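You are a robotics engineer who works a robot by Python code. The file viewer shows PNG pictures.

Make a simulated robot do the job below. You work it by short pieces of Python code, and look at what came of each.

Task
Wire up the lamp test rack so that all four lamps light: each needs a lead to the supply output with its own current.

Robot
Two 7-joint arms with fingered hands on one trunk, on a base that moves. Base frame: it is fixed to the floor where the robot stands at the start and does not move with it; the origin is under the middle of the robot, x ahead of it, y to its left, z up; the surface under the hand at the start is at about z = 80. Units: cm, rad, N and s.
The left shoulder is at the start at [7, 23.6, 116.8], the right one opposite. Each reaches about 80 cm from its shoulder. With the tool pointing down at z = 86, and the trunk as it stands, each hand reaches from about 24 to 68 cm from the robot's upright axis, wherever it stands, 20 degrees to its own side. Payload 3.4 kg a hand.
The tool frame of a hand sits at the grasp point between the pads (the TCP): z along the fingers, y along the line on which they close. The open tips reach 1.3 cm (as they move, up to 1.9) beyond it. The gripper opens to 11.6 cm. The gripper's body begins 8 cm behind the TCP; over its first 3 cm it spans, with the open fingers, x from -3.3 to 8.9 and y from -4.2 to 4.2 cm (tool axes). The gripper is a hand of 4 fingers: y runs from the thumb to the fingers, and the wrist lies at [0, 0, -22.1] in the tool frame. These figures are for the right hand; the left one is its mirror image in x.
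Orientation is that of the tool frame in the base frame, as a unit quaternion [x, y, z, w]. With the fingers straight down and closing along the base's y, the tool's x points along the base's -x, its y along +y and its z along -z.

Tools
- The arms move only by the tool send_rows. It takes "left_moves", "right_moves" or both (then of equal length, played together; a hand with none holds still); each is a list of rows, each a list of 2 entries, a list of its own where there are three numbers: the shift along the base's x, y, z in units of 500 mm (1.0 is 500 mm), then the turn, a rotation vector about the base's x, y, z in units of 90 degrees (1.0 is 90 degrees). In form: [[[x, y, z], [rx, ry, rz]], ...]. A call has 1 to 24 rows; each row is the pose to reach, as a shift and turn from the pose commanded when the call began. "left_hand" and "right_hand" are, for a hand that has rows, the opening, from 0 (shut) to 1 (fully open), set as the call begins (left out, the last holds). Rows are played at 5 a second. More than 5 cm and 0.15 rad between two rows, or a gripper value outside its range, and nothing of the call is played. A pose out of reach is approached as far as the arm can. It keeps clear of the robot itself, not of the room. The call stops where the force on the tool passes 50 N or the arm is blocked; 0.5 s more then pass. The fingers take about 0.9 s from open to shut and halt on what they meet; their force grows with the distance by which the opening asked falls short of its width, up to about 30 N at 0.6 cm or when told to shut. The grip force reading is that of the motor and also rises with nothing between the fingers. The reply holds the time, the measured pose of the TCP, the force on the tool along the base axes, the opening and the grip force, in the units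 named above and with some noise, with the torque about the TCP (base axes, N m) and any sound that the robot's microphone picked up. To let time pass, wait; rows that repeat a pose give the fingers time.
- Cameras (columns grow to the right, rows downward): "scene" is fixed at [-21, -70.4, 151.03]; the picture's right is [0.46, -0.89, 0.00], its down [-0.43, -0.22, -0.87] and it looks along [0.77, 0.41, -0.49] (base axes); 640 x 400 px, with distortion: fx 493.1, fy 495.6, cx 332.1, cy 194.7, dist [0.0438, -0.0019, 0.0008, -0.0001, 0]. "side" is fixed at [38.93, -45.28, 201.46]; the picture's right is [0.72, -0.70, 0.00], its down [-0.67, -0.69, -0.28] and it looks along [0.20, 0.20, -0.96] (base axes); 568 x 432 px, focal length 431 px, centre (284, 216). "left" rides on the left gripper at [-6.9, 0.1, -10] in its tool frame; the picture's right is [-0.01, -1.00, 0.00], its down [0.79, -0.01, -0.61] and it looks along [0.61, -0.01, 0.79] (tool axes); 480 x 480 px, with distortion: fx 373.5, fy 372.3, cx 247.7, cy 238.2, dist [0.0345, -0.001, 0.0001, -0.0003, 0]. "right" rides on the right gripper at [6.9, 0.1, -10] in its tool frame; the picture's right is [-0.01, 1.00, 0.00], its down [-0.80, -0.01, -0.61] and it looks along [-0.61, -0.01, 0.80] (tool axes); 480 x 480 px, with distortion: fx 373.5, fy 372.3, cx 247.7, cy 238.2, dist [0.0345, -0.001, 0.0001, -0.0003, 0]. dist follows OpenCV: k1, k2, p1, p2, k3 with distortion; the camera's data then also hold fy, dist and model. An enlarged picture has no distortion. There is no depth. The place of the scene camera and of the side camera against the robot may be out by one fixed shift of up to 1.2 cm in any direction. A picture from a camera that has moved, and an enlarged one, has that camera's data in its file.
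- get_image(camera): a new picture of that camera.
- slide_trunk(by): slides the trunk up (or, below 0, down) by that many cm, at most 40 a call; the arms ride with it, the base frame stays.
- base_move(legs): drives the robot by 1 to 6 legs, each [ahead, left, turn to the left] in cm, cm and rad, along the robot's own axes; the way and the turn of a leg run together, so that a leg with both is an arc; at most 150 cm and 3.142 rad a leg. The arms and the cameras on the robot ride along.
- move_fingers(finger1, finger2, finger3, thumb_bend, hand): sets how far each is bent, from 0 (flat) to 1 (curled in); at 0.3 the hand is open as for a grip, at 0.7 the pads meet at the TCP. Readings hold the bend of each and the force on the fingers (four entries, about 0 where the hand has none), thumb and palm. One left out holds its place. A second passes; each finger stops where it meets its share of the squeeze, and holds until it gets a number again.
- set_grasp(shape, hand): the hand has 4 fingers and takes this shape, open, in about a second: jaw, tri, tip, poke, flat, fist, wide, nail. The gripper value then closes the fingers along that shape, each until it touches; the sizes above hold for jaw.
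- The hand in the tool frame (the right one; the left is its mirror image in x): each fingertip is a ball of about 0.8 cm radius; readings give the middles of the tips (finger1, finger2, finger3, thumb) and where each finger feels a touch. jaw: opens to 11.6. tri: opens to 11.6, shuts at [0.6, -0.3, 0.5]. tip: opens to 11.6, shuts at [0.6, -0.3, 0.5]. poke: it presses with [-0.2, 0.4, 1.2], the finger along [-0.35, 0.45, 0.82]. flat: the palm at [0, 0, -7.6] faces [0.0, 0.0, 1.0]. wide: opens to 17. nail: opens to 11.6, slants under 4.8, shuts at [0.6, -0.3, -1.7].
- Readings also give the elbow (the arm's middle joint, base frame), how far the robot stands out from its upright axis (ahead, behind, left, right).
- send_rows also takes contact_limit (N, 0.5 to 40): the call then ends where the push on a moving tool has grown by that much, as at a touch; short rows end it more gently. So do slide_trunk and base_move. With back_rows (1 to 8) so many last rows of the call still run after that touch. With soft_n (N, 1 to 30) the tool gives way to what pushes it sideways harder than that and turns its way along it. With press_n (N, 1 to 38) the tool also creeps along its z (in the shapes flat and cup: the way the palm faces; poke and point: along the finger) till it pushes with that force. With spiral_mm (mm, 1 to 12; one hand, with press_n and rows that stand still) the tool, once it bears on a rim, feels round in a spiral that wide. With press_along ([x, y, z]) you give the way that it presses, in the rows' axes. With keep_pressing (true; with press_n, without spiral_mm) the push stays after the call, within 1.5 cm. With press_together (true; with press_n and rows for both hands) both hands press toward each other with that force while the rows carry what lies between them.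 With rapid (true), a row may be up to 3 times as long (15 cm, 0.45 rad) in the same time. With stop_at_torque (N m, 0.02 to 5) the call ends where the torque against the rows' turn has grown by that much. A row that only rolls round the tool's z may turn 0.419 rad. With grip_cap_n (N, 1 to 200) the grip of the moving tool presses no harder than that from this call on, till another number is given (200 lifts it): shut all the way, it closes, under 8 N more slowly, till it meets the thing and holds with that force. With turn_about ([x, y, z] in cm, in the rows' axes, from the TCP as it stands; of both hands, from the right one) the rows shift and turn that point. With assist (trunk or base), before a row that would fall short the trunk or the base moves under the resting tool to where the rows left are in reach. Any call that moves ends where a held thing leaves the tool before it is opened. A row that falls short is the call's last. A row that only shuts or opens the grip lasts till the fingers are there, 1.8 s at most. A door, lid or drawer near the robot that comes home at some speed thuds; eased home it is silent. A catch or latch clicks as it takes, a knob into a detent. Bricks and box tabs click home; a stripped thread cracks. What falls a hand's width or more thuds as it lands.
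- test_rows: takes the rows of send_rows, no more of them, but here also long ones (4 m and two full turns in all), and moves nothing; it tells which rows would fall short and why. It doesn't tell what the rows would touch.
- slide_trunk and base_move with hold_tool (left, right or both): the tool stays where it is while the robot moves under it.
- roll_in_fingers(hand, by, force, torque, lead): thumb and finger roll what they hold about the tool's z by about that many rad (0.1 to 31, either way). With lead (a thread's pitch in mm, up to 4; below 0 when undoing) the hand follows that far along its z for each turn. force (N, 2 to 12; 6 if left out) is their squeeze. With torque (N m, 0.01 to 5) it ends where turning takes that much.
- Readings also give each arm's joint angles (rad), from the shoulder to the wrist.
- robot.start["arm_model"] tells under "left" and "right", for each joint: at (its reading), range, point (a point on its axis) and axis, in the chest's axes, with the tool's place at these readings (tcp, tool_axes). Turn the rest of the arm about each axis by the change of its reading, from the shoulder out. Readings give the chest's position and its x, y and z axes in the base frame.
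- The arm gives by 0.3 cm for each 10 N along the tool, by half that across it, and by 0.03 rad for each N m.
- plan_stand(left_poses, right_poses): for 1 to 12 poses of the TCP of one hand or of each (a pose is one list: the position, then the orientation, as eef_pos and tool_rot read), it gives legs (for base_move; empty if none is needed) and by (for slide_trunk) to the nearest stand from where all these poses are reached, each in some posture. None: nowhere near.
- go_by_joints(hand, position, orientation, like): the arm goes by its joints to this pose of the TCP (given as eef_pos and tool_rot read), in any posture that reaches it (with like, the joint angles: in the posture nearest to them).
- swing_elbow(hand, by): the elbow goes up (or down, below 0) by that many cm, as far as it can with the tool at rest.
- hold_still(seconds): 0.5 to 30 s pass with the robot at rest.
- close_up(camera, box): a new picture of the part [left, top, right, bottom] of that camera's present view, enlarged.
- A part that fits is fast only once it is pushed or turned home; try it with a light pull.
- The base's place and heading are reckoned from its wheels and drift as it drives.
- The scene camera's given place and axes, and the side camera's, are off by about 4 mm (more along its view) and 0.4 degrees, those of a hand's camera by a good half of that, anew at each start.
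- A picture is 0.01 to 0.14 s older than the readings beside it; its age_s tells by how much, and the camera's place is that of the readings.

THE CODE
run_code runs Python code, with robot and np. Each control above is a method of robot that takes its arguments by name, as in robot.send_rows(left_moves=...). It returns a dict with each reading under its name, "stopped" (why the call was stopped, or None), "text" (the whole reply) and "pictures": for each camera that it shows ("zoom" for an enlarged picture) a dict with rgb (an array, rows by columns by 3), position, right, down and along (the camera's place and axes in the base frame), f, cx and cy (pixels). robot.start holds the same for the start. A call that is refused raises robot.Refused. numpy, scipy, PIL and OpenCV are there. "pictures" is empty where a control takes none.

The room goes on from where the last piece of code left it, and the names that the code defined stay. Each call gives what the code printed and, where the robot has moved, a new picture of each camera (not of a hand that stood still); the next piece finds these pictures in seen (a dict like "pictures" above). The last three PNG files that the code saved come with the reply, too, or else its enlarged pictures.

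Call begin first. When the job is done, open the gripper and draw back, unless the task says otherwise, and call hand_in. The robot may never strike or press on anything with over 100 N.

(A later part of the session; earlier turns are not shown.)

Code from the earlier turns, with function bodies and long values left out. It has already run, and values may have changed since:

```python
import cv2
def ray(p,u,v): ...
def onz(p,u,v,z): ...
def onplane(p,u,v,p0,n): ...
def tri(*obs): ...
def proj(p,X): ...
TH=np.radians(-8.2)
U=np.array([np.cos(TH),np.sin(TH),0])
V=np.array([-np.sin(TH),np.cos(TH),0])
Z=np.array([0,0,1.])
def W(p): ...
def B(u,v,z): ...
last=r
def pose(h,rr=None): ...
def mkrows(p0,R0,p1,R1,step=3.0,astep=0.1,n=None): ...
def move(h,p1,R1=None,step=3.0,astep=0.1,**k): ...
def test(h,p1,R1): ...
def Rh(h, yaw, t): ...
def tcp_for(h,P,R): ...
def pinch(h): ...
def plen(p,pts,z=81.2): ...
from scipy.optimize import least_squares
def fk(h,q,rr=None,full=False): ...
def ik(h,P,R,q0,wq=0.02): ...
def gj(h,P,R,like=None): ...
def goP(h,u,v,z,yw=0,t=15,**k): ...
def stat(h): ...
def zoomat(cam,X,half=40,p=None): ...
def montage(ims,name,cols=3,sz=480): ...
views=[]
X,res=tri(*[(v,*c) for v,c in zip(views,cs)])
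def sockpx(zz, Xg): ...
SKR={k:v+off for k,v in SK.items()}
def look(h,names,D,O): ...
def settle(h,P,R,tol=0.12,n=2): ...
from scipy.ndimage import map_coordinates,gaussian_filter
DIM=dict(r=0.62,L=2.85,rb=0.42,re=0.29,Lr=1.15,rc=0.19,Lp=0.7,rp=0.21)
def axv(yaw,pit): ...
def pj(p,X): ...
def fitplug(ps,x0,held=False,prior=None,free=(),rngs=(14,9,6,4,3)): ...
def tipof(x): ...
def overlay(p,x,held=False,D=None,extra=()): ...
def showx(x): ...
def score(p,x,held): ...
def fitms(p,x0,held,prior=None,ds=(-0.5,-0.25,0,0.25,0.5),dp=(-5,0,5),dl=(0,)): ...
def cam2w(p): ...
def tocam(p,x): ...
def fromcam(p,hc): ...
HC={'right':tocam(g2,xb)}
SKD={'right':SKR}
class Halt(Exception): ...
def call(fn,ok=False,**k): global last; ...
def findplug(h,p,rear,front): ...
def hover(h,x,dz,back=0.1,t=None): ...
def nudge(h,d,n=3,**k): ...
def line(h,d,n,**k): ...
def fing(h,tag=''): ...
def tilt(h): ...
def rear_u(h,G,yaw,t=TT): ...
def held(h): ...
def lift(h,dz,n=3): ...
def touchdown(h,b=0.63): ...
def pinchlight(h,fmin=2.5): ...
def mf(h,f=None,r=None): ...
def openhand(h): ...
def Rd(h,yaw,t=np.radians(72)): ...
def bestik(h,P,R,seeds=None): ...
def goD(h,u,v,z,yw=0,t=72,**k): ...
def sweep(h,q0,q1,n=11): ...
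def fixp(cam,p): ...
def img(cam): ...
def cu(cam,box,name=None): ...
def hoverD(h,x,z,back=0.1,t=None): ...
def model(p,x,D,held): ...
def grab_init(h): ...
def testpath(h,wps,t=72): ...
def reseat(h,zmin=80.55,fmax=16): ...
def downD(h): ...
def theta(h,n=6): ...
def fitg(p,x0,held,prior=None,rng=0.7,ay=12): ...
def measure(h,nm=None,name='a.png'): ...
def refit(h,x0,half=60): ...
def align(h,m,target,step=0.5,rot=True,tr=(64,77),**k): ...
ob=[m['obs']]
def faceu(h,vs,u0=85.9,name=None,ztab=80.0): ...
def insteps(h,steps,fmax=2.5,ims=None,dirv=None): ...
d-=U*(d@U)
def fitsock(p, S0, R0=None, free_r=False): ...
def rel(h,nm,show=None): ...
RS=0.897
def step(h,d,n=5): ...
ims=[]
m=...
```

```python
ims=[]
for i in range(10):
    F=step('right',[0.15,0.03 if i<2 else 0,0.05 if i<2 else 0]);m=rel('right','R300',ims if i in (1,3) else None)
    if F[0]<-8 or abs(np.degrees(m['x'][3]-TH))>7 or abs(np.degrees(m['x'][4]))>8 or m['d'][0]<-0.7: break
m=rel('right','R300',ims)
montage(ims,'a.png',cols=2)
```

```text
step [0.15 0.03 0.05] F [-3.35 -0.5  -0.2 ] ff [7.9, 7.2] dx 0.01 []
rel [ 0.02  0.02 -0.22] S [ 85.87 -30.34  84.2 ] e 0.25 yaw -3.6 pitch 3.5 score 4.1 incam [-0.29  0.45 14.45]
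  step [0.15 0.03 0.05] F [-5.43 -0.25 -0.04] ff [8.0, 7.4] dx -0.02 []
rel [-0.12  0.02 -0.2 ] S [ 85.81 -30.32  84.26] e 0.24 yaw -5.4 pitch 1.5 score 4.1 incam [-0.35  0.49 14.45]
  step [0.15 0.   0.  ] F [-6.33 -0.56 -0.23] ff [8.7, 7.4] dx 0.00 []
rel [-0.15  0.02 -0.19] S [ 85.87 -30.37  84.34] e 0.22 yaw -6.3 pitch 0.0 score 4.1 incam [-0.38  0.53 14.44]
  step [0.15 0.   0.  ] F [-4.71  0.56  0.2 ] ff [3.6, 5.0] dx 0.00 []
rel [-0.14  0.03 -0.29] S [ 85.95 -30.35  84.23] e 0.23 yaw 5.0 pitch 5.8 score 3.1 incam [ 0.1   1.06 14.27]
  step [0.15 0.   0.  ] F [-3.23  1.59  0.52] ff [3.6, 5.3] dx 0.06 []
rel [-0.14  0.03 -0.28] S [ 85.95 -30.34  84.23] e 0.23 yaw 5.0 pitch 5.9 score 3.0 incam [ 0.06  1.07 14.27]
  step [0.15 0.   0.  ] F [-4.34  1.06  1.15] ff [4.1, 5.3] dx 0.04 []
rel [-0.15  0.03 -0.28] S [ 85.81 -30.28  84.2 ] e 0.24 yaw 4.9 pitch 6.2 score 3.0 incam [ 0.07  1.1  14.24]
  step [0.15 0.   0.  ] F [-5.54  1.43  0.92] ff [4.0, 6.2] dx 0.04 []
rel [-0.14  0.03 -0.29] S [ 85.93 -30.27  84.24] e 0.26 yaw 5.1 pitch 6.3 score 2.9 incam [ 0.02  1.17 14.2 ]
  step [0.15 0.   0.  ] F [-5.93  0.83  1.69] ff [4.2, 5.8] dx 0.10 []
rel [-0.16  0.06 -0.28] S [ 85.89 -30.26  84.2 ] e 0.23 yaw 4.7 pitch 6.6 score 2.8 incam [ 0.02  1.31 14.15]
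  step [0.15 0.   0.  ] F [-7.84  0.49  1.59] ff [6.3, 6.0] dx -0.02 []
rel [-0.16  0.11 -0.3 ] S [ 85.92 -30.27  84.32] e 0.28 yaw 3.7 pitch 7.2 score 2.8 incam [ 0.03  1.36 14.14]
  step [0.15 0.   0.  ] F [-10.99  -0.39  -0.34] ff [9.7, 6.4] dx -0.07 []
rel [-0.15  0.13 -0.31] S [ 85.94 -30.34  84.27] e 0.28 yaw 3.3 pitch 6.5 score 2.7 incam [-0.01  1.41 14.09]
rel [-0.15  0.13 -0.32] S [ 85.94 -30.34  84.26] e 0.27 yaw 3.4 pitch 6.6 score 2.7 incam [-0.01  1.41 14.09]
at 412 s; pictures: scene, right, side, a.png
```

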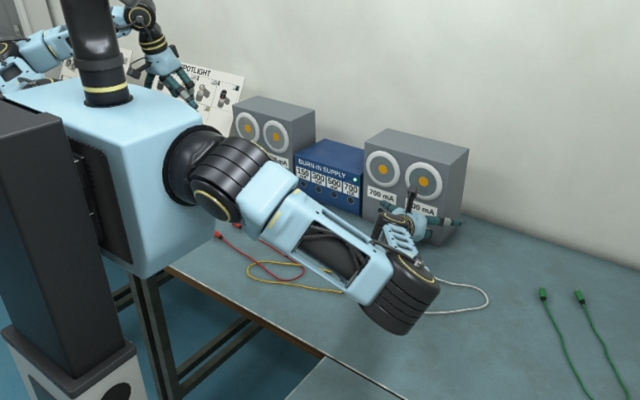

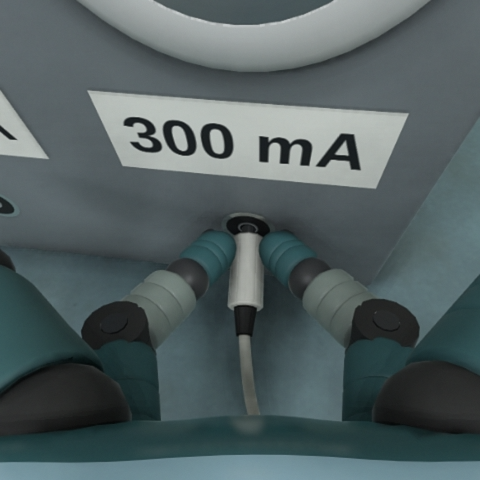

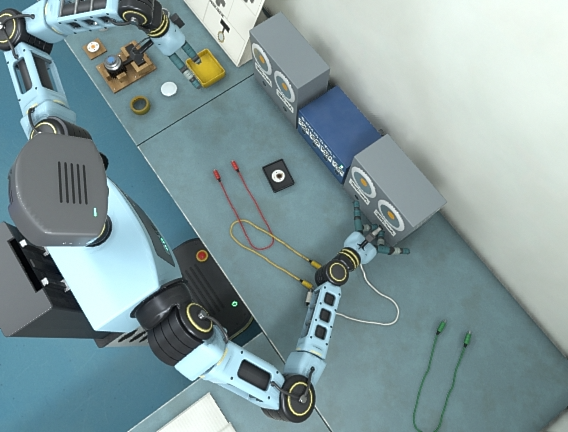

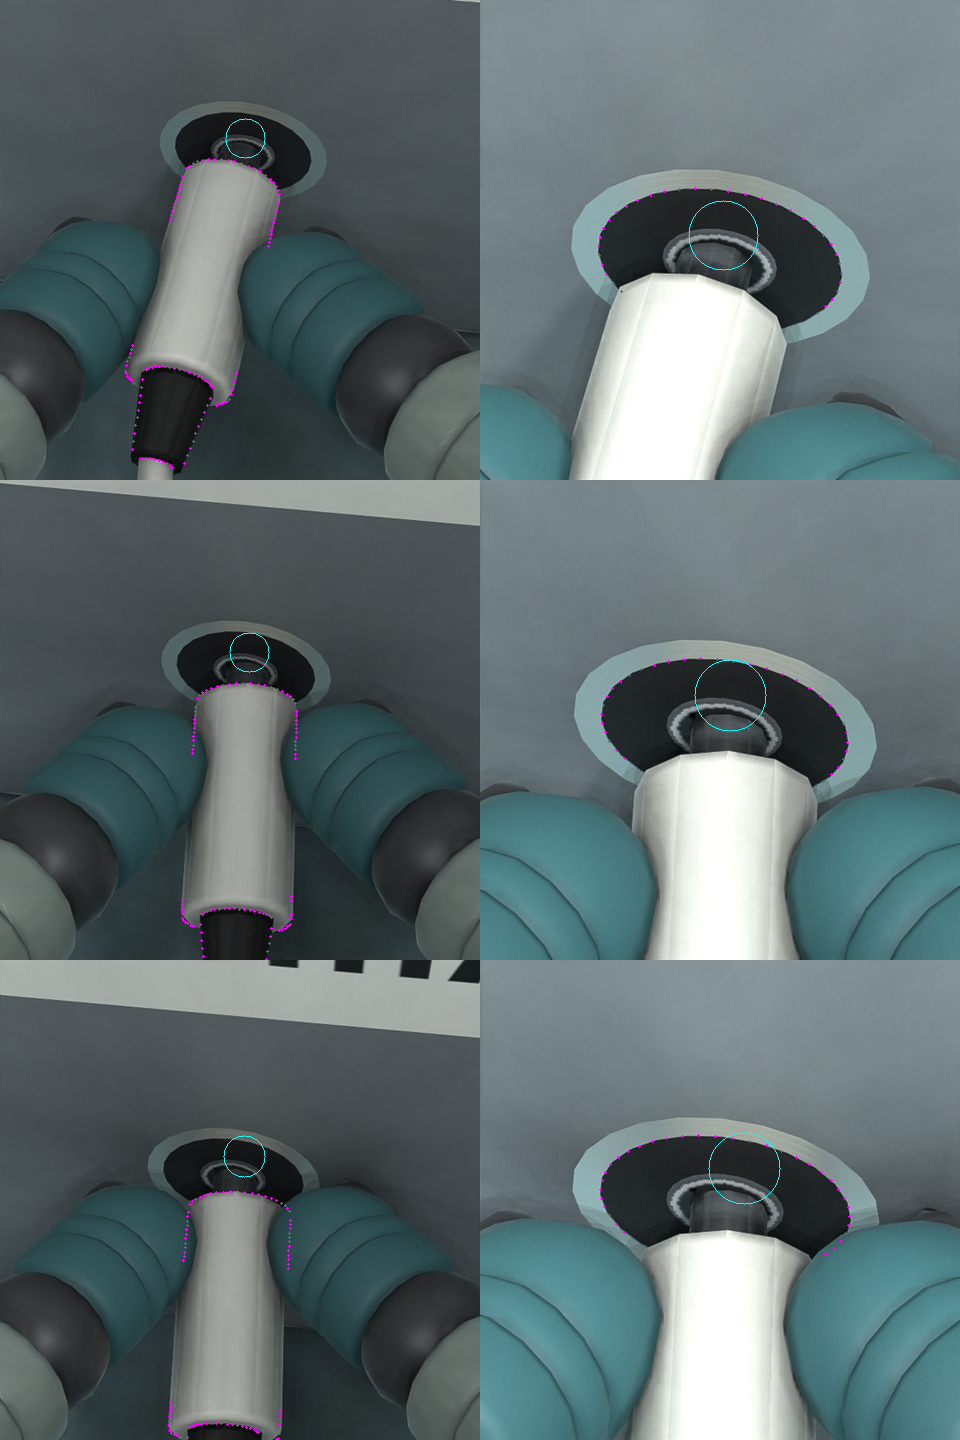

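```python
step('right',[-0.15,0,0]);step('right',[-0.1,0,0])
mf('right',0.665);fing('right')
ims=[cu('right',[170,180,330,340])['rgb']]
mf('right',0.645);fing('right')
ims.append(cu('right',[170,180,330,340])['rgb'])
montage(ims,'a.png',cols=2)
```

```text
step [-0.15  0.    0.  ] F [-7.4   0.51  0.13] ff [6.8, 5.4] dx 0.03 []
  step [-0.1  0.   0. ] F [-4.35  0.94  1.46] ff [4.7, 5.4] dx 0.06 []
 P [ 84.43 -30.66  84.64] F [-4.3  0.6  0.6] ff [0.0, 5.8, 0.8, 0.0] tips [[1.88, 9.21, -1.06], [-1.9, 1.17, 0.71], [-1.89, -1.51, 0.54], [1.89, -9.16, -1.09]] touch [None, [-1.38, 1.31, 1.54], [-1.96, -0.83, 0.5], None]
 P [ 84.4 -30.7  84.6] F [-6.27 -0.3   0.79] ff [0.0, 6.5, 0.1, 0.0] tips [[1.88, 9.21, -1.06], [-1.86, 1.34, 0.71], [-1.99, -1.69, 0.47], [1.89, -9.16, -1.09]] touch [None, [-1.35, 1.46, 1.59], None, None]
at 417 s; pictures: scene, side, a.png
```

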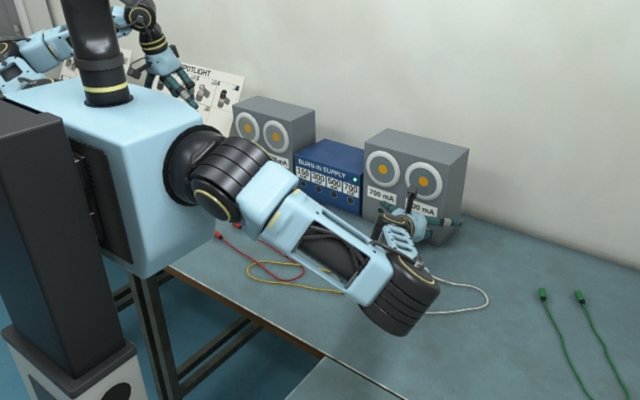

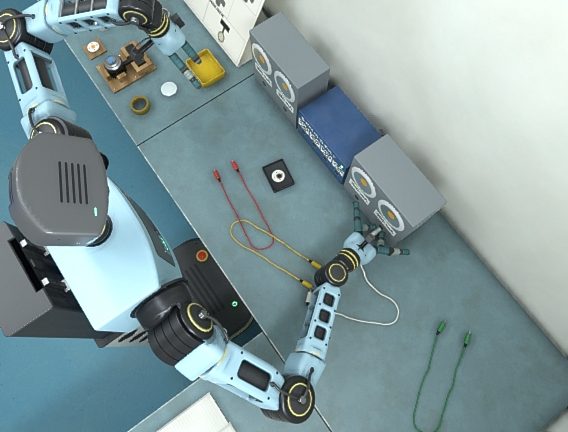

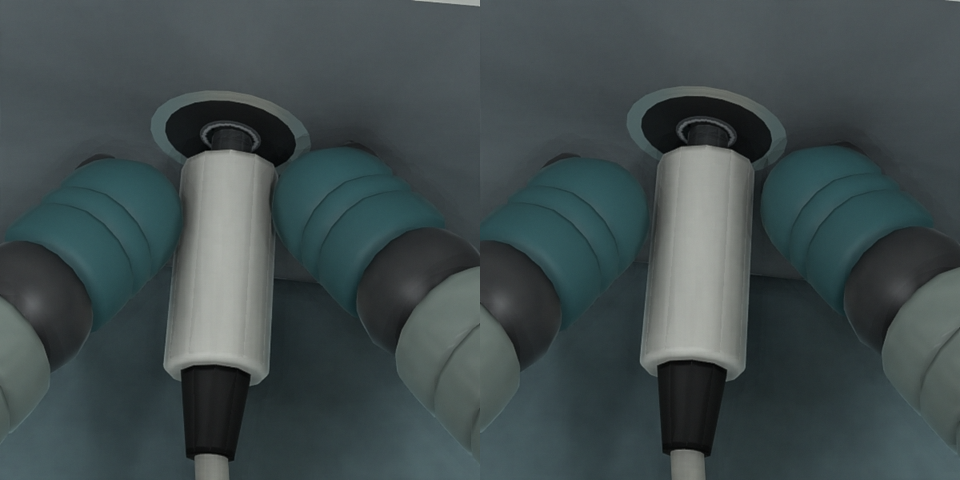

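```python
step('right',[-0.5,0,0]);mf('right',0.62)
step('right',[-1.0,0,0])
def plugin(h,nm,show=None,depth=0.3):
    S=SKD[h][nm];p=img(h);x0=np.r_[S-U*(2.29-depth),TH,0]
    g=zoomat(h,x0[:3]+U*0.5,75,p);x,s=fitg(g,x0,False,None,rng=0.7,ay=10)
    zz=zoomat(h,S,42,p);S2,e,P=fitsock(zz,S)
    # put the plug on the socket's axis along the line of sight
    tip=tipof(x);o=g['position'];k=(S2[2]-o[2])/(tip[2]-o[2]);tip2=o+(tip-o)*k
    a=axv(x[3],x[4]);gap=(S2-tip2)@U+DIM['Lp']
    print('plug',showx(x),'score %.1f'%s,'S',W(S2),'rel',W(S2-tip),'gap %.2f'%gap)
    if show is not None: show+=[overlay(g,x),np.clip(zz['rgb']*1.6,0,255).astype(np.uint8)]
    return dict(x=x,S=S2,gap=gap,a=a)
ims=[];q=plugin('right','R300',ims)
goD('right',81.9,-30.3,84.35,0,t=72,step=0.5,astep=0.04);call('hold_still',seconds=0.5)
q=plugin('right','R300',ims);fing('right')
montage(ims,'a.png',cols=2)
```

```text
step [-0.5  0.   0. ] F [-0.2   0.01  0.54] ff [0.0, 0.0] dx nan []
  step [-1.  0.  0.] F [-0.52  0.07  0.1 ] ff [0.0, 0.0] dx nan []
plug C [ 83.63 -30.42  84.37] yaw 4.1 pitch 4.7 score 4.1 S [ 85.8  -30.22  84.28] rel [-0.11  0.03 -0.27] gap 0.48
plug C [ 83.6  -30.52  84.48] yaw 4.0 pitch 3.9 score 4.5 S [ 85.85 -30.36  84.36] rel [-0.02 -0.   -0.28] gap 0.49
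 P [ 81.91 -30.2   84.3 ] F [-0.23 -0.   -0.25] ff [0.1, 0.0, 0.0, 0.0] tips [[1.88, 9.21, -1.06], [-1.88, 2.1, 0.54], [-1.92, -1.97, 0.47], [1.89, -9.16, -1.09]] touch None
at 423 s; pictures: scene, right, side, a.png
```

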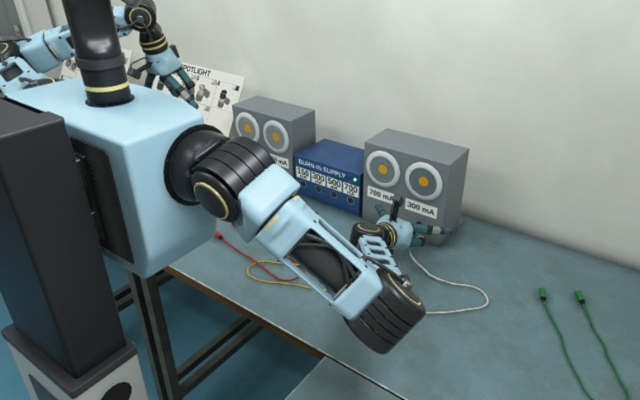

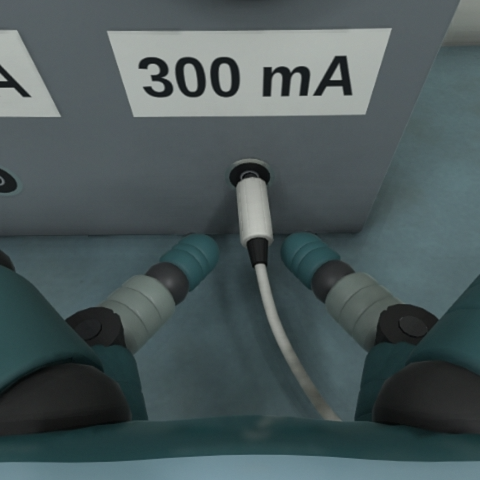

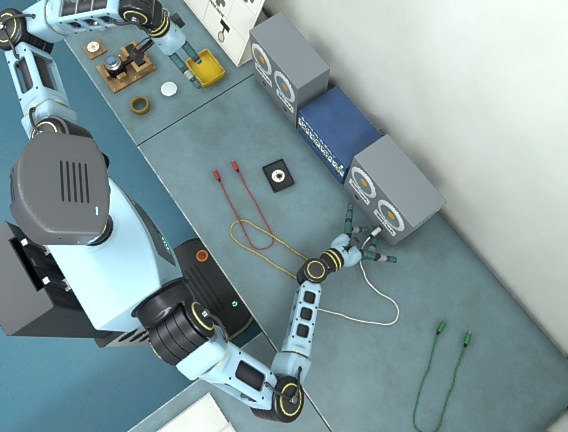

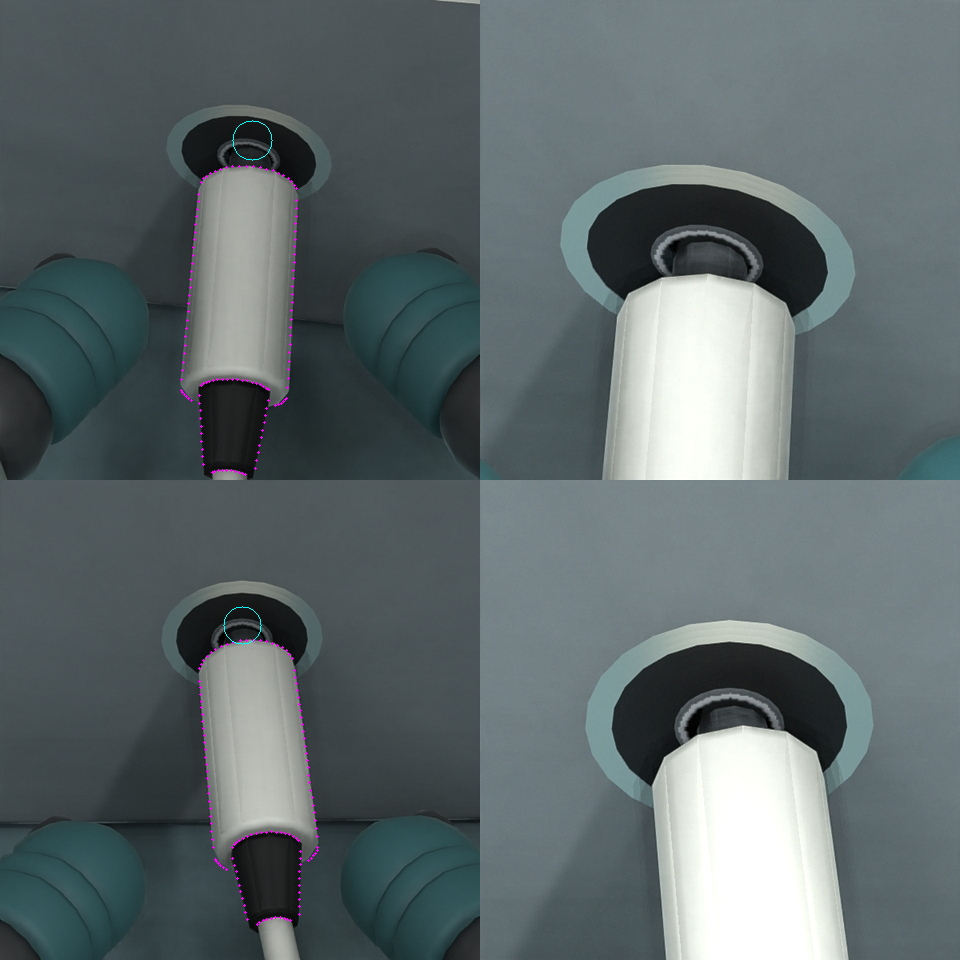

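```python
step('right',[0,-0.2,0.1])
mf('right',0.66);fing('right')
mf('right',0.76);fing('right');theta('right',3)
ims=[cu('right',[170,150,330,310])['rgb']]
for i in range(8):
    F=step('right',[0.15,0,0]);print(last['right_touch'],W(pinch('right')))
    if i%2: ims.append(cu('right',[170,150,330,310])['rgb'])
    if F[0]<-9: break
ims.append(cu('right',[170,150,330,310])['rgb'])
montage(ims,'a.png',cols=3)
```

```text
step [ 0.  -0.2  0.1] F [-0.18 -0.01  0.37] ff [0.0, 0.0] dx nan []
 P [ 81.94 -30.38  84.36] F [-0.11  0.26 -0.15] ff [0.0, 0.0, 0.0, 0.1] tips [[1.88, 9.21, -1.06], [-1.91, 1.31, 0.44], [-1.95, -1.35, 0.38], [1.89, -9.16, -1.09]] touch None
 P [ 81.99 -30.39  84.36] F [ 0.62 -0.07  0.34] ff [0.1, 7.2, 7.2, 0.0] tips [[1.88, 9.21, -1.06], [-1.88, 0.93, 0.33], [-1.91, -0.82, 0.15], [1.89, -9.16, -1.09]] touch [None, [-2.08, 0.38, 0.4], [-2.12, -0.32, 0.37], None]
contact below tips by 0.13 (13 deg) z 0.40 ff [6.9, 6.8]
  step [0.15 0.   0.  ] F [0.96 0.33 0.14] ff [7.0, 7.3] dx 0.17 []
[None, [-2.01, 0.32, 0.46], [-2.12, -0.29, 0.42], None] [ 81.94 -30.49  84.35]
  step [0.15 0.   0.  ] F [-1.78 -0.2   0.25] ff [8.2, 7.7] dx 0.18 []
[None, [-2.04, 0.4, 0.33], [-2.11, -0.32, 0.46], None] [ 82.07 -30.39  84.4 ]
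  step [0.15 0.   0.  ] F [-4.69 -0.48 -0.05] ff [9.0, 8.5] dx 0.14 []
[None, [-2.04, 0.43, 0.42], [-2.03, -0.29, 0.4], None] [ 82.06 -30.42  84.42]
  step [0.15 0.   0.  ] F [-7.86 -0.29 -0.09] ff [10.3, 9.7] dx 0.13 []
[None, [-2.01, 0.39, 0.39], [-2.05, -0.33, 0.33], None] [ 82.08 -30.41  84.32]
  step [0.15 0.   0.  ] F [-9.7  -0.22  0.19] ff [10.6, 10.6] dx 0.16 []
[None, [-2.11, 0.4, 0.42], [-2.01, -0.38, 0.38], None] [ 82.12 -30.45  84.3 ]
at 433 s; pictures: scene, side, a.png
```

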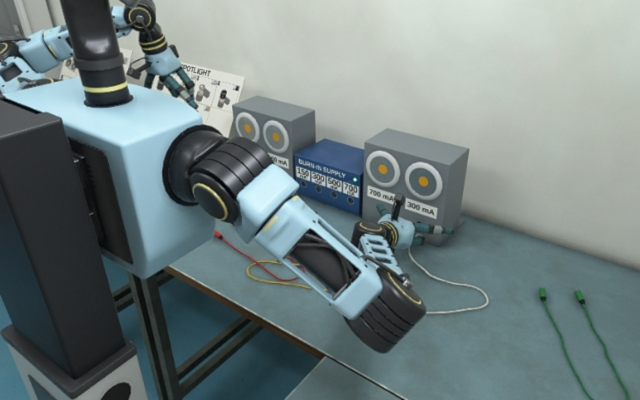

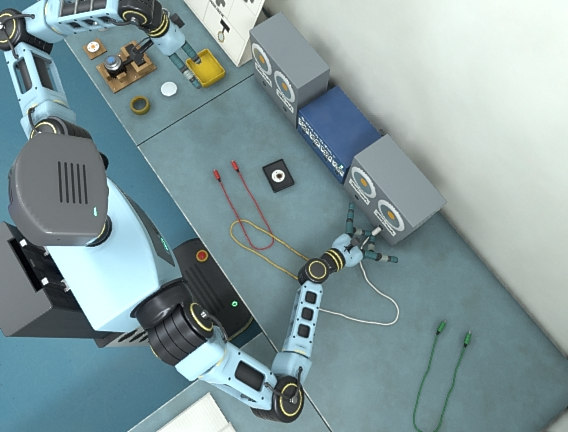

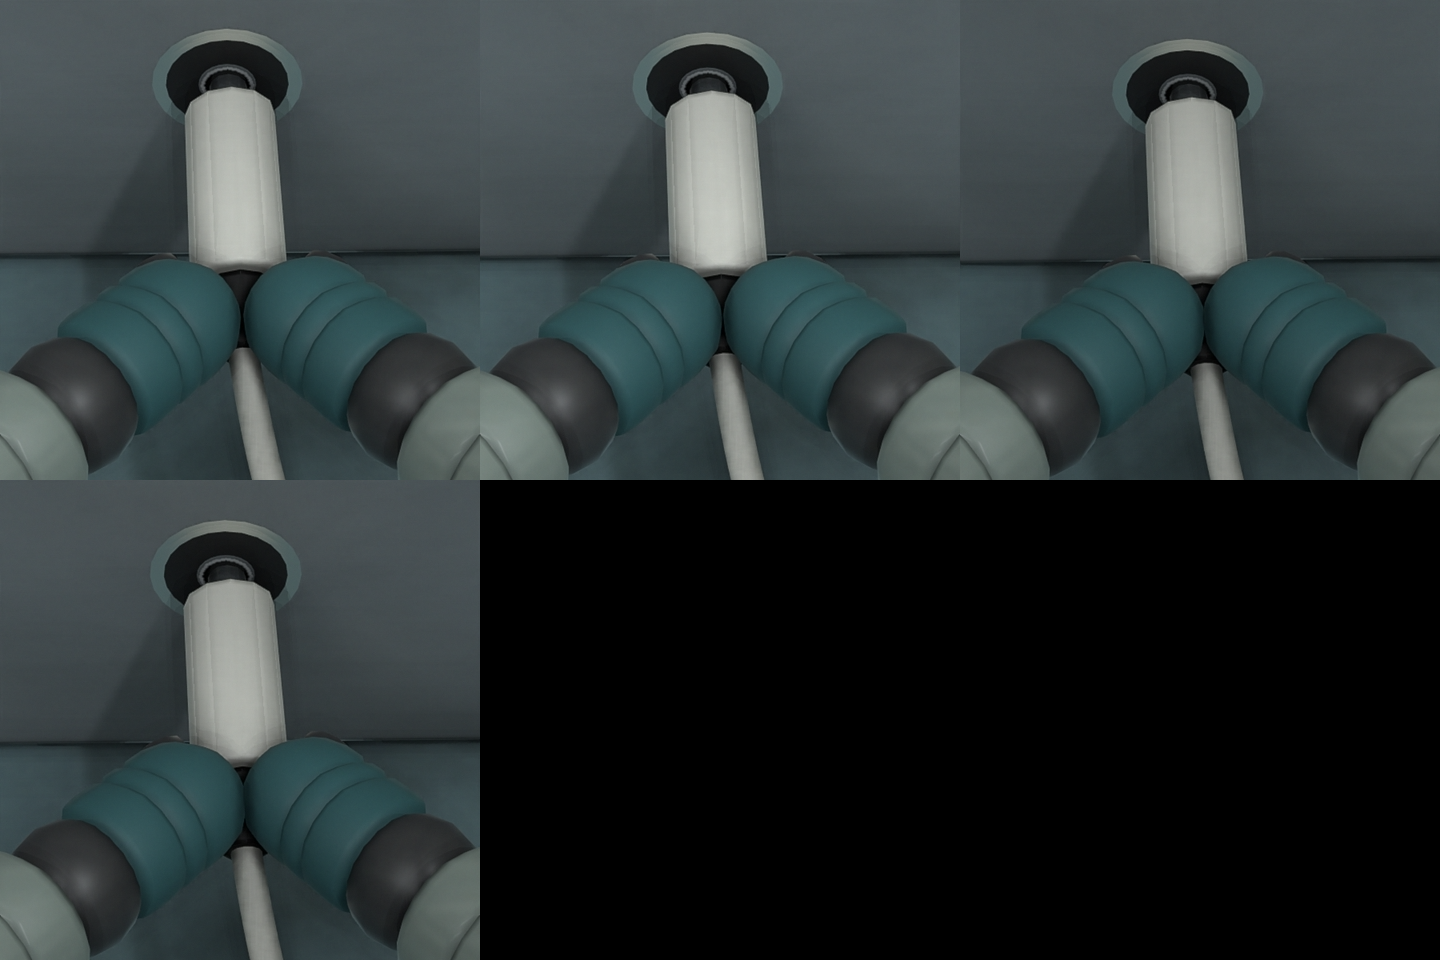

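```python
known=set(last.keys())|{'left_mean force','right_mean force','left_touch','right_touch'}
def call(fn,ok=False,**k):
    global last
    rr=getattr(robot,fn)(**k)
    if 'right_eef_pos' in rr: last=rr
    new={kk:v for kk,v in rr.items() if kk not in known and 'joints allow' not in kk}
    if new: print('NEW',new)
    tail=[l for l in rr['text'].split('\n') if any(w in l.lower() for w in ('sound','click','hear','thud','microph','crack','snap'))]
    if tail: print('SOUND',tail)
    if rr.get('stopped'):
        print('STOPPED',fn,rr['stopped'][:90])
        if not ok and 'contact_limit' not in k and 'press_n' not in k: raise Halt(rr['stopped'])
    return rr
step('right',[-0.55,0,0]);mf('right',0.66)
step('right',[0,0,-0.15]);mf('right',0.76);theta('right',3)
ims=[cu('right',[170,150,330,310])['rgb']]
for i in range(12):
    F=step('right',[0.17,0,0]);print(W(pinch('right')))
    if F[0]<-10: ims.append(cu('right',[170,150,330,310])['rgb'])
    if F[0]<-17: break
montage(ims[-6:],'a.png',cols=3)
```

```text
step [-0.55  0.    0.  ] F [-1.98  0.02  0.99] ff [7.3, 7.1] dx 0.18 []
  step [ 0.    0.   -0.15] F [ 0.18 -0.27 -0.21] ff [0.0, 0.0] dx nan []
no touch
  step [0.17 0.   0.  ] F [-7.8   0.16  1.33] ff [0.0, 0.0] dx nan []
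[ 82.08 -30.3   84.16]
  step [0.17 0.   0.  ] F [-9.65  0.32  1.73] ff [0.0, 13.5] dx nan []
[ 82.08 -30.39  84.23]
  step [0.17 0.   0.  ] F [-11.37   0.19   1.68] ff [0.1, 14.1] dx nan []
[ 82.09 -30.38  84.21]
  step [0.17 0.   0.  ] F [-15.45  -0.37   0.98] ff [16.0, 15.5] dx 0.07 []
[ 82.04 -30.35  84.27]
  step [0.17 0.   0.  ] F [-18.83  -0.79  -0.02] ff [17.3, 16.8] dx 0.11 []
[ 82.05 -30.34  84.29]
at 443 s; pictures: scene, side, a.png
```

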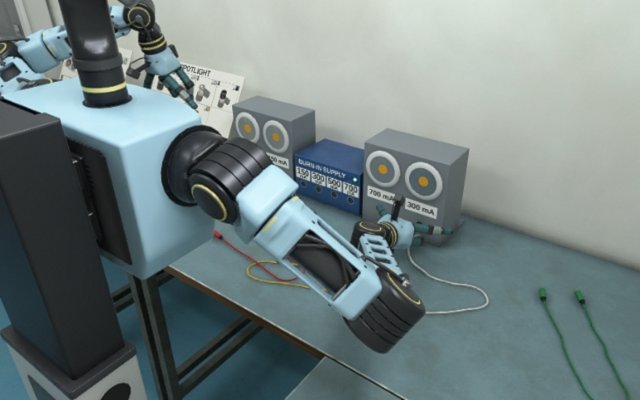

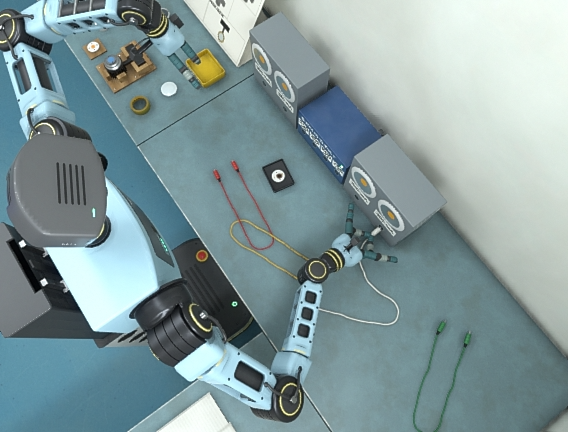

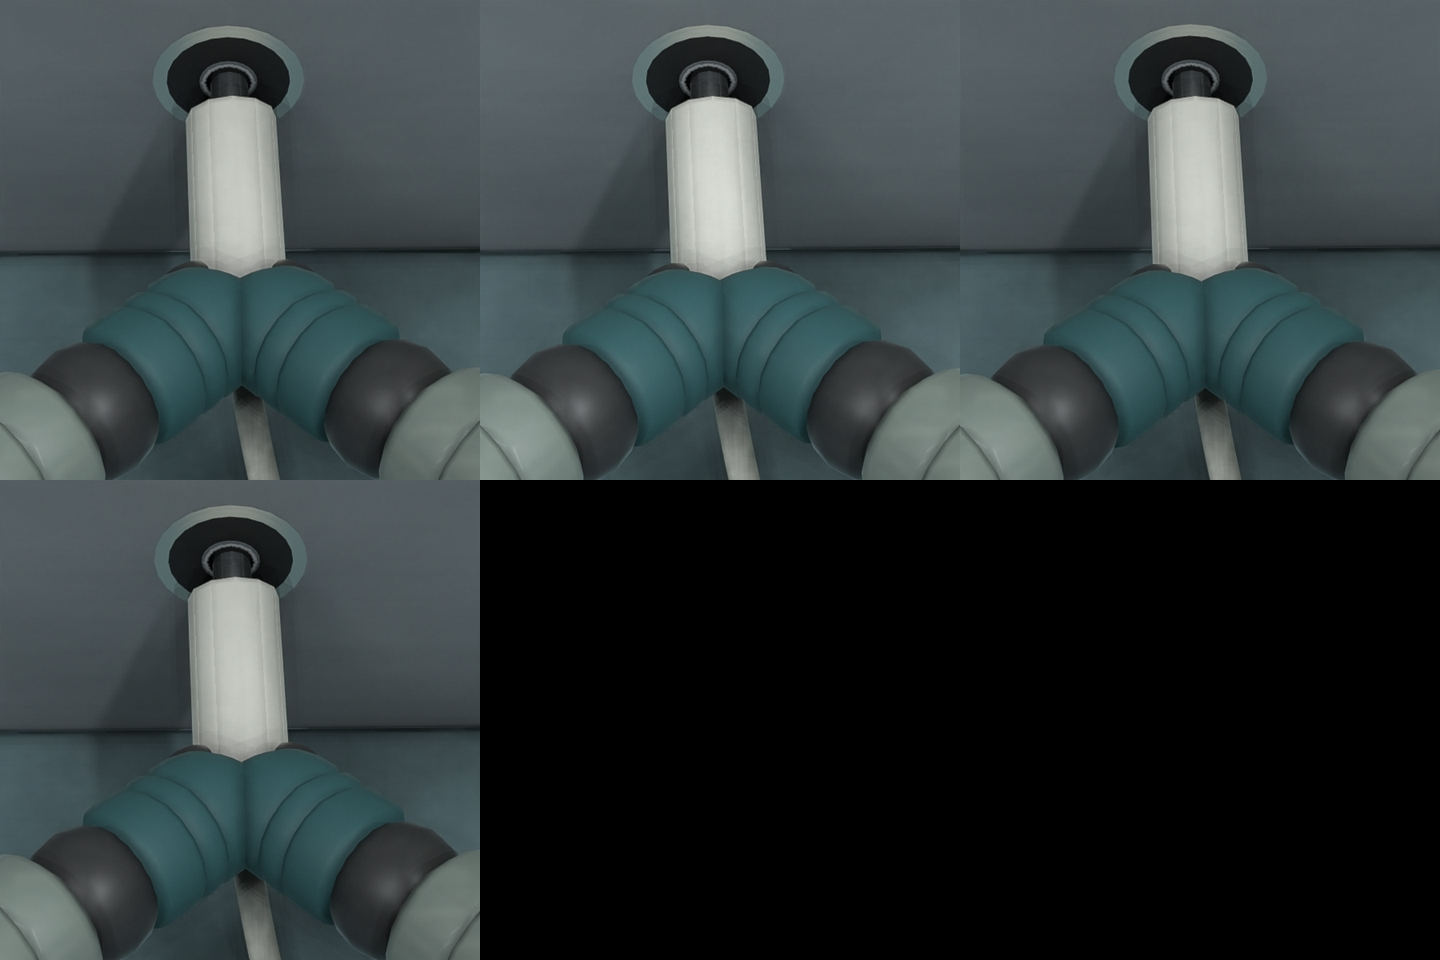

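```python
line('right',-U*1.1,3,ok=True);mf('right',0.6);fing('right')
line('right',-U*2.5,4,ok=True)
ims=[];q=plugin('right','R300',ims)
goD('right',74,-30.3,88,0,t=72,step=1.5)
zs=cu('scene',[400,210,440,240]);zs2=cu('side',[365,215,401,251])
ims+=[cv2.copyMakeBorder(zs['rgb'],0,640-zs['rgb'].shape[0],0,0,0),zs2['rgb'][:432,:432]]
montage(ims,'a.png',cols=2)
```

```text
NEW {'stopped in row 3 (right hand)': 'the held thing left the tool; the commanded pose is now the measured one'}
STOPPED send_rows stopped in row 3 (right hand): the held thing left the tool; the commanded pose is now the
 P [ 82.   -30.37  84.42] F [-0.92  0.09  0.92] ff [0.1, 0.0, 0.0, 0.0] tips [[1.88, 9.21, -1.06], [-1.88, 2.32, 0.51], [-1.88, -2.15, 0.52], [1.89, -9.16, -1.09]] touch None
plug C [ 83.52 -30.49  84.18] yaw 2.1 pitch 9.7 score 4.6 S [ 85.88 -30.4   84.31] rel [ 0.1   0.   -0.25] gap 0.59
at 448 s; pictures: scene, right, side, a.png
```

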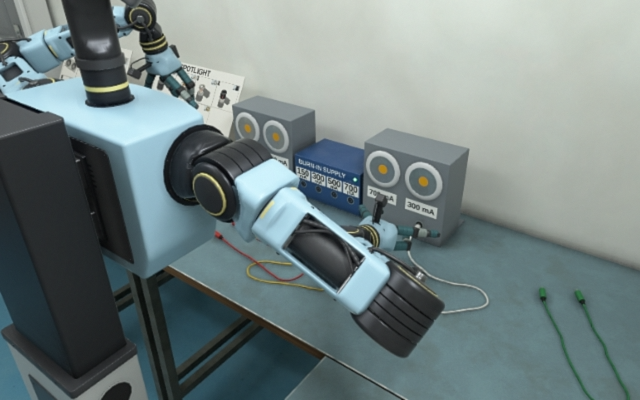

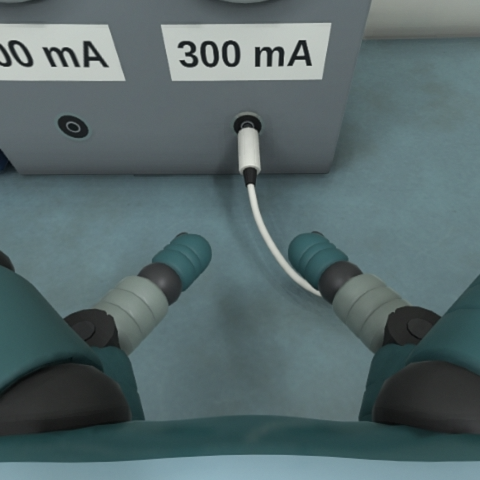

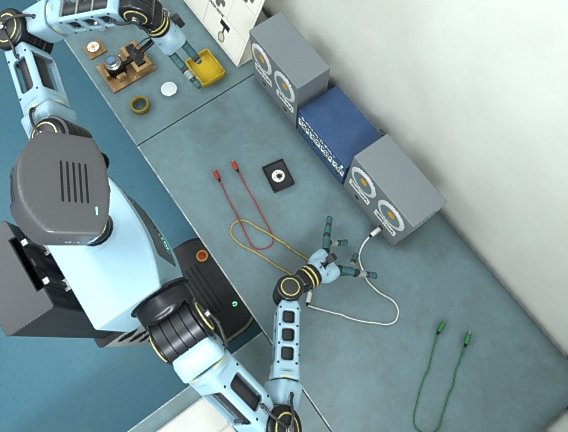

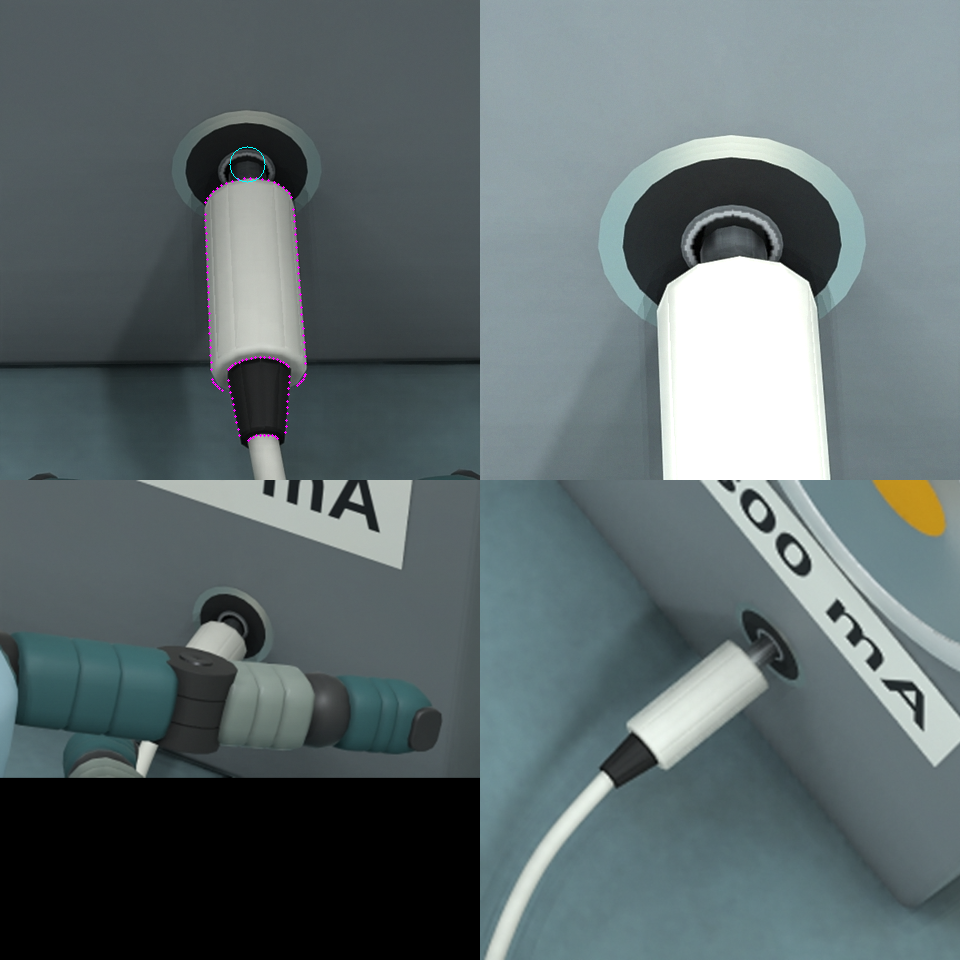

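```python
known|={k for k in last if k.startswith('stopped')}
def call(fn,ok=False,**k):
    global last
    rr=getattr(robot,fn)(**k)
    if 'right_eef_pos' in rr: last=rr
    new={kk:v for kk,v in rr.items() if kk not in known and 'joints allow' not in kk and not kk.startswith('stopped')}
    if new: print('NEW',new)
    tail=[l for l in rr['text'].split('\n') if any(w in l.lower() for w in ('sound','click','hear','thud','microph','crack','snap'))]
    if tail: print('SOUND',tail)
    if rr.get('stopped'):
        print('STOPPED',fn,rr['stopped'][:70])
        if not ok and 'contact_limit' not in k and 'press_n' not in k: raise Halt(rr['stopped'])
    return rr
goD('right',80,-30.4,85.5,0,t=72,step=1.5)
goD('right',83.2,-30.45,84.2,0,t=72,step=0.8);settle('right',B(83.2,-30.45,84.2),Rd('right',TH))
call('hold_still',seconds=0.5)
ims=[];q=plugin('right','R300',ims);fing('right')
mf('right',0.672);fing('right');theta('right',4)
HC['right']=tocam(img('right'),q['x']);m=rel('right','R300',ims)
montage(ims,'a.png',cols=2)
```

```text
plug C [ 83.52 -30.43  84.07] yaw 2.1 pitch 10.5 score 3.8 S [ 85.8  -30.34  84.21] rel [ 0.02  0.01 -0.28] gap 0.56
 P [ 83.12 -30.47  84.16] F [-0.02 -0.35 -0.11] ff [0.1, 0.0, 0.0, 0.0] tips [[1.88, 9.21, -1.06], [-1.9, 2.25, 0.49], [-1.88, -2.15, 0.52], [1.89, -9.16, -1.09]] touch None
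 P [ 83.13 -30.5   84.12] F [-0.21 -0.    0.4 ] ff [0.1, 3.2, 3.3, 0.1] tips [[1.88, 9.21, -1.06], [-1.92, 1.21, 0.5], [-1.9, -1.3, 0.53], [1.89, -9.16, -1.09]] touch [None, [-1.88, 0.67, 0.5], [-1.9, -0.76, 0.56], None]
contact below tips by 0.00 (0 deg) z 0.50 ff [3.3, 3.2]
rel [-0.07  0.01 -0.2 ] S [ 85.8  -30.33  84.2 ] e 0.26 yaw 2.6 pitch 11.0 score 4.1 incam [ 0.05  0.22 14.51]
at 455 s; pictures: scene, right, side, a.png
```

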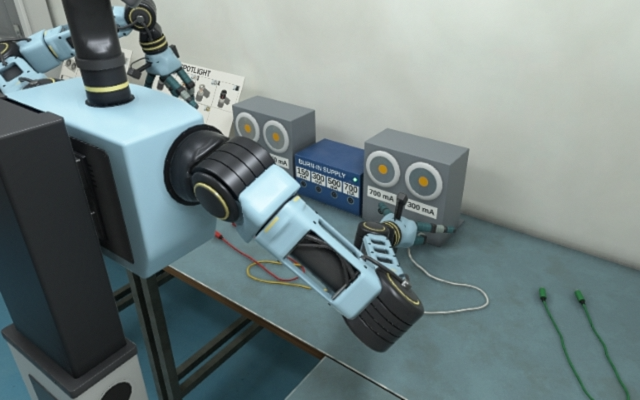

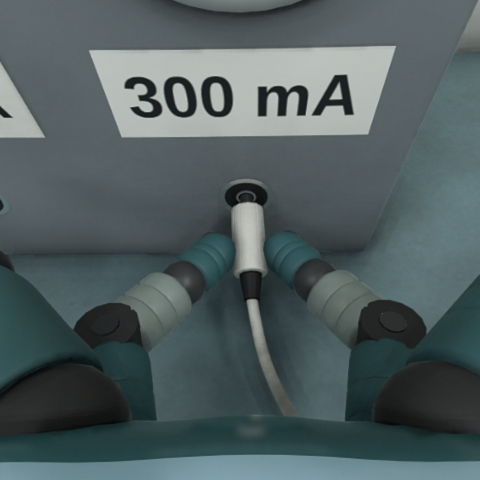

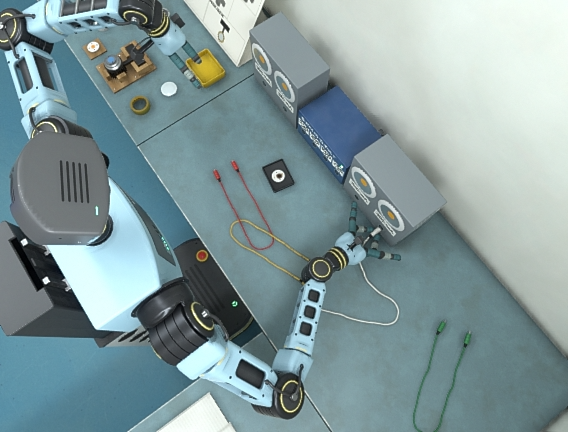

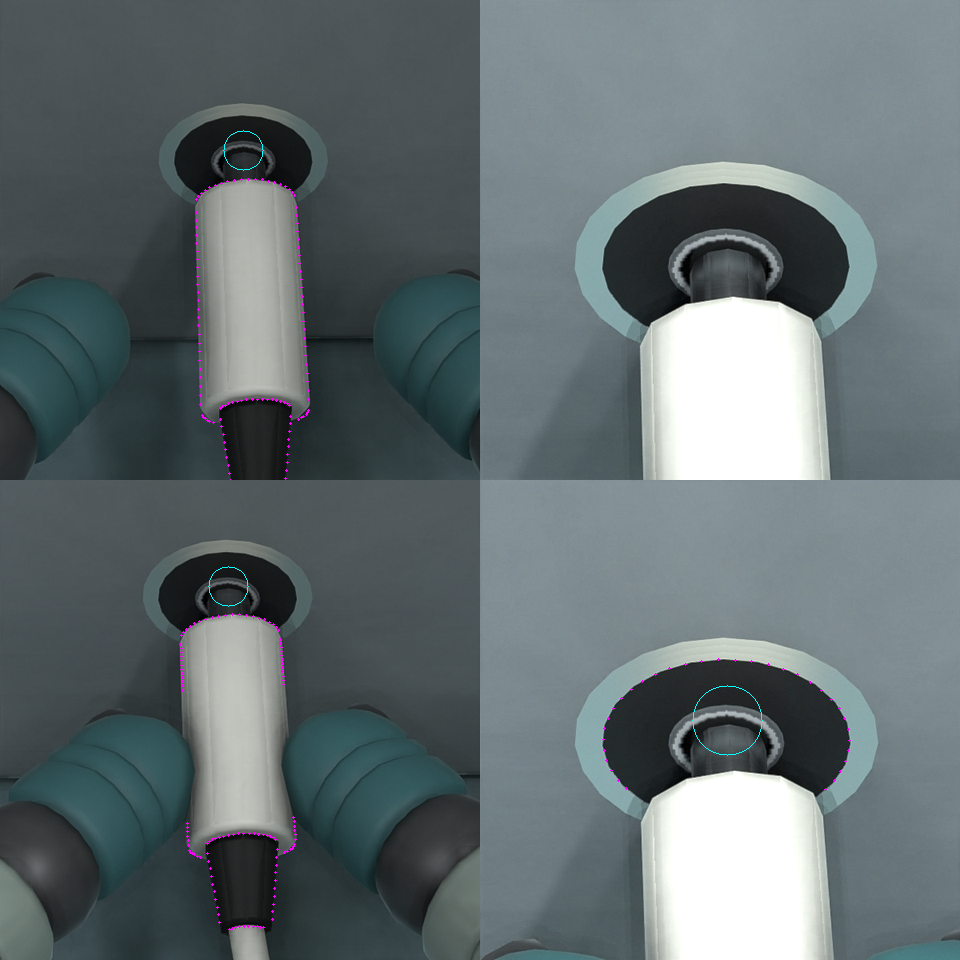

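```python
step('right',[0,0.06,0.22]);m=rel('right','R300')
step('right',[0,0.06,0.2]);m=rel('right','R300')
mf('right',0.75);fing('right');ims=[];m=rel('right','R300',ims)
for i in range(5):
    F=step('right',[0.1,0,0]);m=rel('right','R300')
    if F[0]<-4: break
m=rel('right','R300',ims)
montage(ims,'a.png',cols=2)
```

```text
step [0.   0.06 0.22] F [ 0.57 -0.34 -0.35] ff [3.4, 2.8] dx 0.06 []
rel [-0.07  0.01 -0.18] S [ 85.83 -30.33  84.33] e 0.23 yaw 2.0 pitch 8.6 score 4.1 incam [ 0.06  0.24 14.56]
  step [0.   0.06 0.2 ] F [-0.02 -0.68 -0.61] ff [3.6, 2.7] dx 0.10 []
rel [-0.08  0.   -0.17] S [ 85.78 -30.3   84.27] e 0.24 yaw 0.4 pitch 2.5 score 4.1 incam [ 0.09  0.28 14.61]
 P [ 83.22 -30.33  84.65] F [-0.22 -0.29 -0.19] ff [0.0, 8.2, 8.0, 0.0] tips [[1.88, 9.21, -1.06], [-1.93, 1.25, 0.51], [-1.91, -1.22, 0.38], [1.89, -9.16, -1.09]] touch [None, [-1.96, 0.61, 0.45], [-1.92, -0.56, 0.51], None]
rel [-0.09  0.01 -0.16] S [ 85.98 -30.35  84.33] e 0.23 yaw 1.4 pitch 2.6 score 4.1 incam [ 0.08  0.31 14.63]
  step [0.1 0.  0. ] F [-1.26 -0.39 -0.44] ff [8.8, 8.0] dx 0.04 []
rel [-0.09  0.01 -0.16] S [ 85.98 -30.35  84.33] e 0.22 yaw 1.4 pitch 2.1 score 4.2 incam [ 0.09  0.33 14.62]
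  step [0.1 0.  0. ] F [-3.39 -1.33 -0.85] ff [9.3, 8.5] dx -0.03 []
rel [-0.11  0.   -0.14] S [ 85.87 -30.42  84.32] e 0.21 yaw 0.7 pitch 3.6 score 4.1 incam [ 0.1   0.35 14.61]
  step [0.1 0.  0. ] F [-4.62 -0.75 -0.39] ff [9.6, 8.8] dx 0.00 []
rel [-0.1   0.   -0.17] S [ 85.87 -30.43  84.31] e 0.23 yaw 0.9 pitch 2.9 score 4.0 incam [ 0.1   0.36 14.56]
rel [-0.11  0.   -0.17] S [ 85.87 -30.43  84.31] e 0.23 yaw 1.0 pitch 3.0 score 4.1 incam [ 0.1   0.36 14.58]
at 462 s; pictures: scene, right, side, a.png
```

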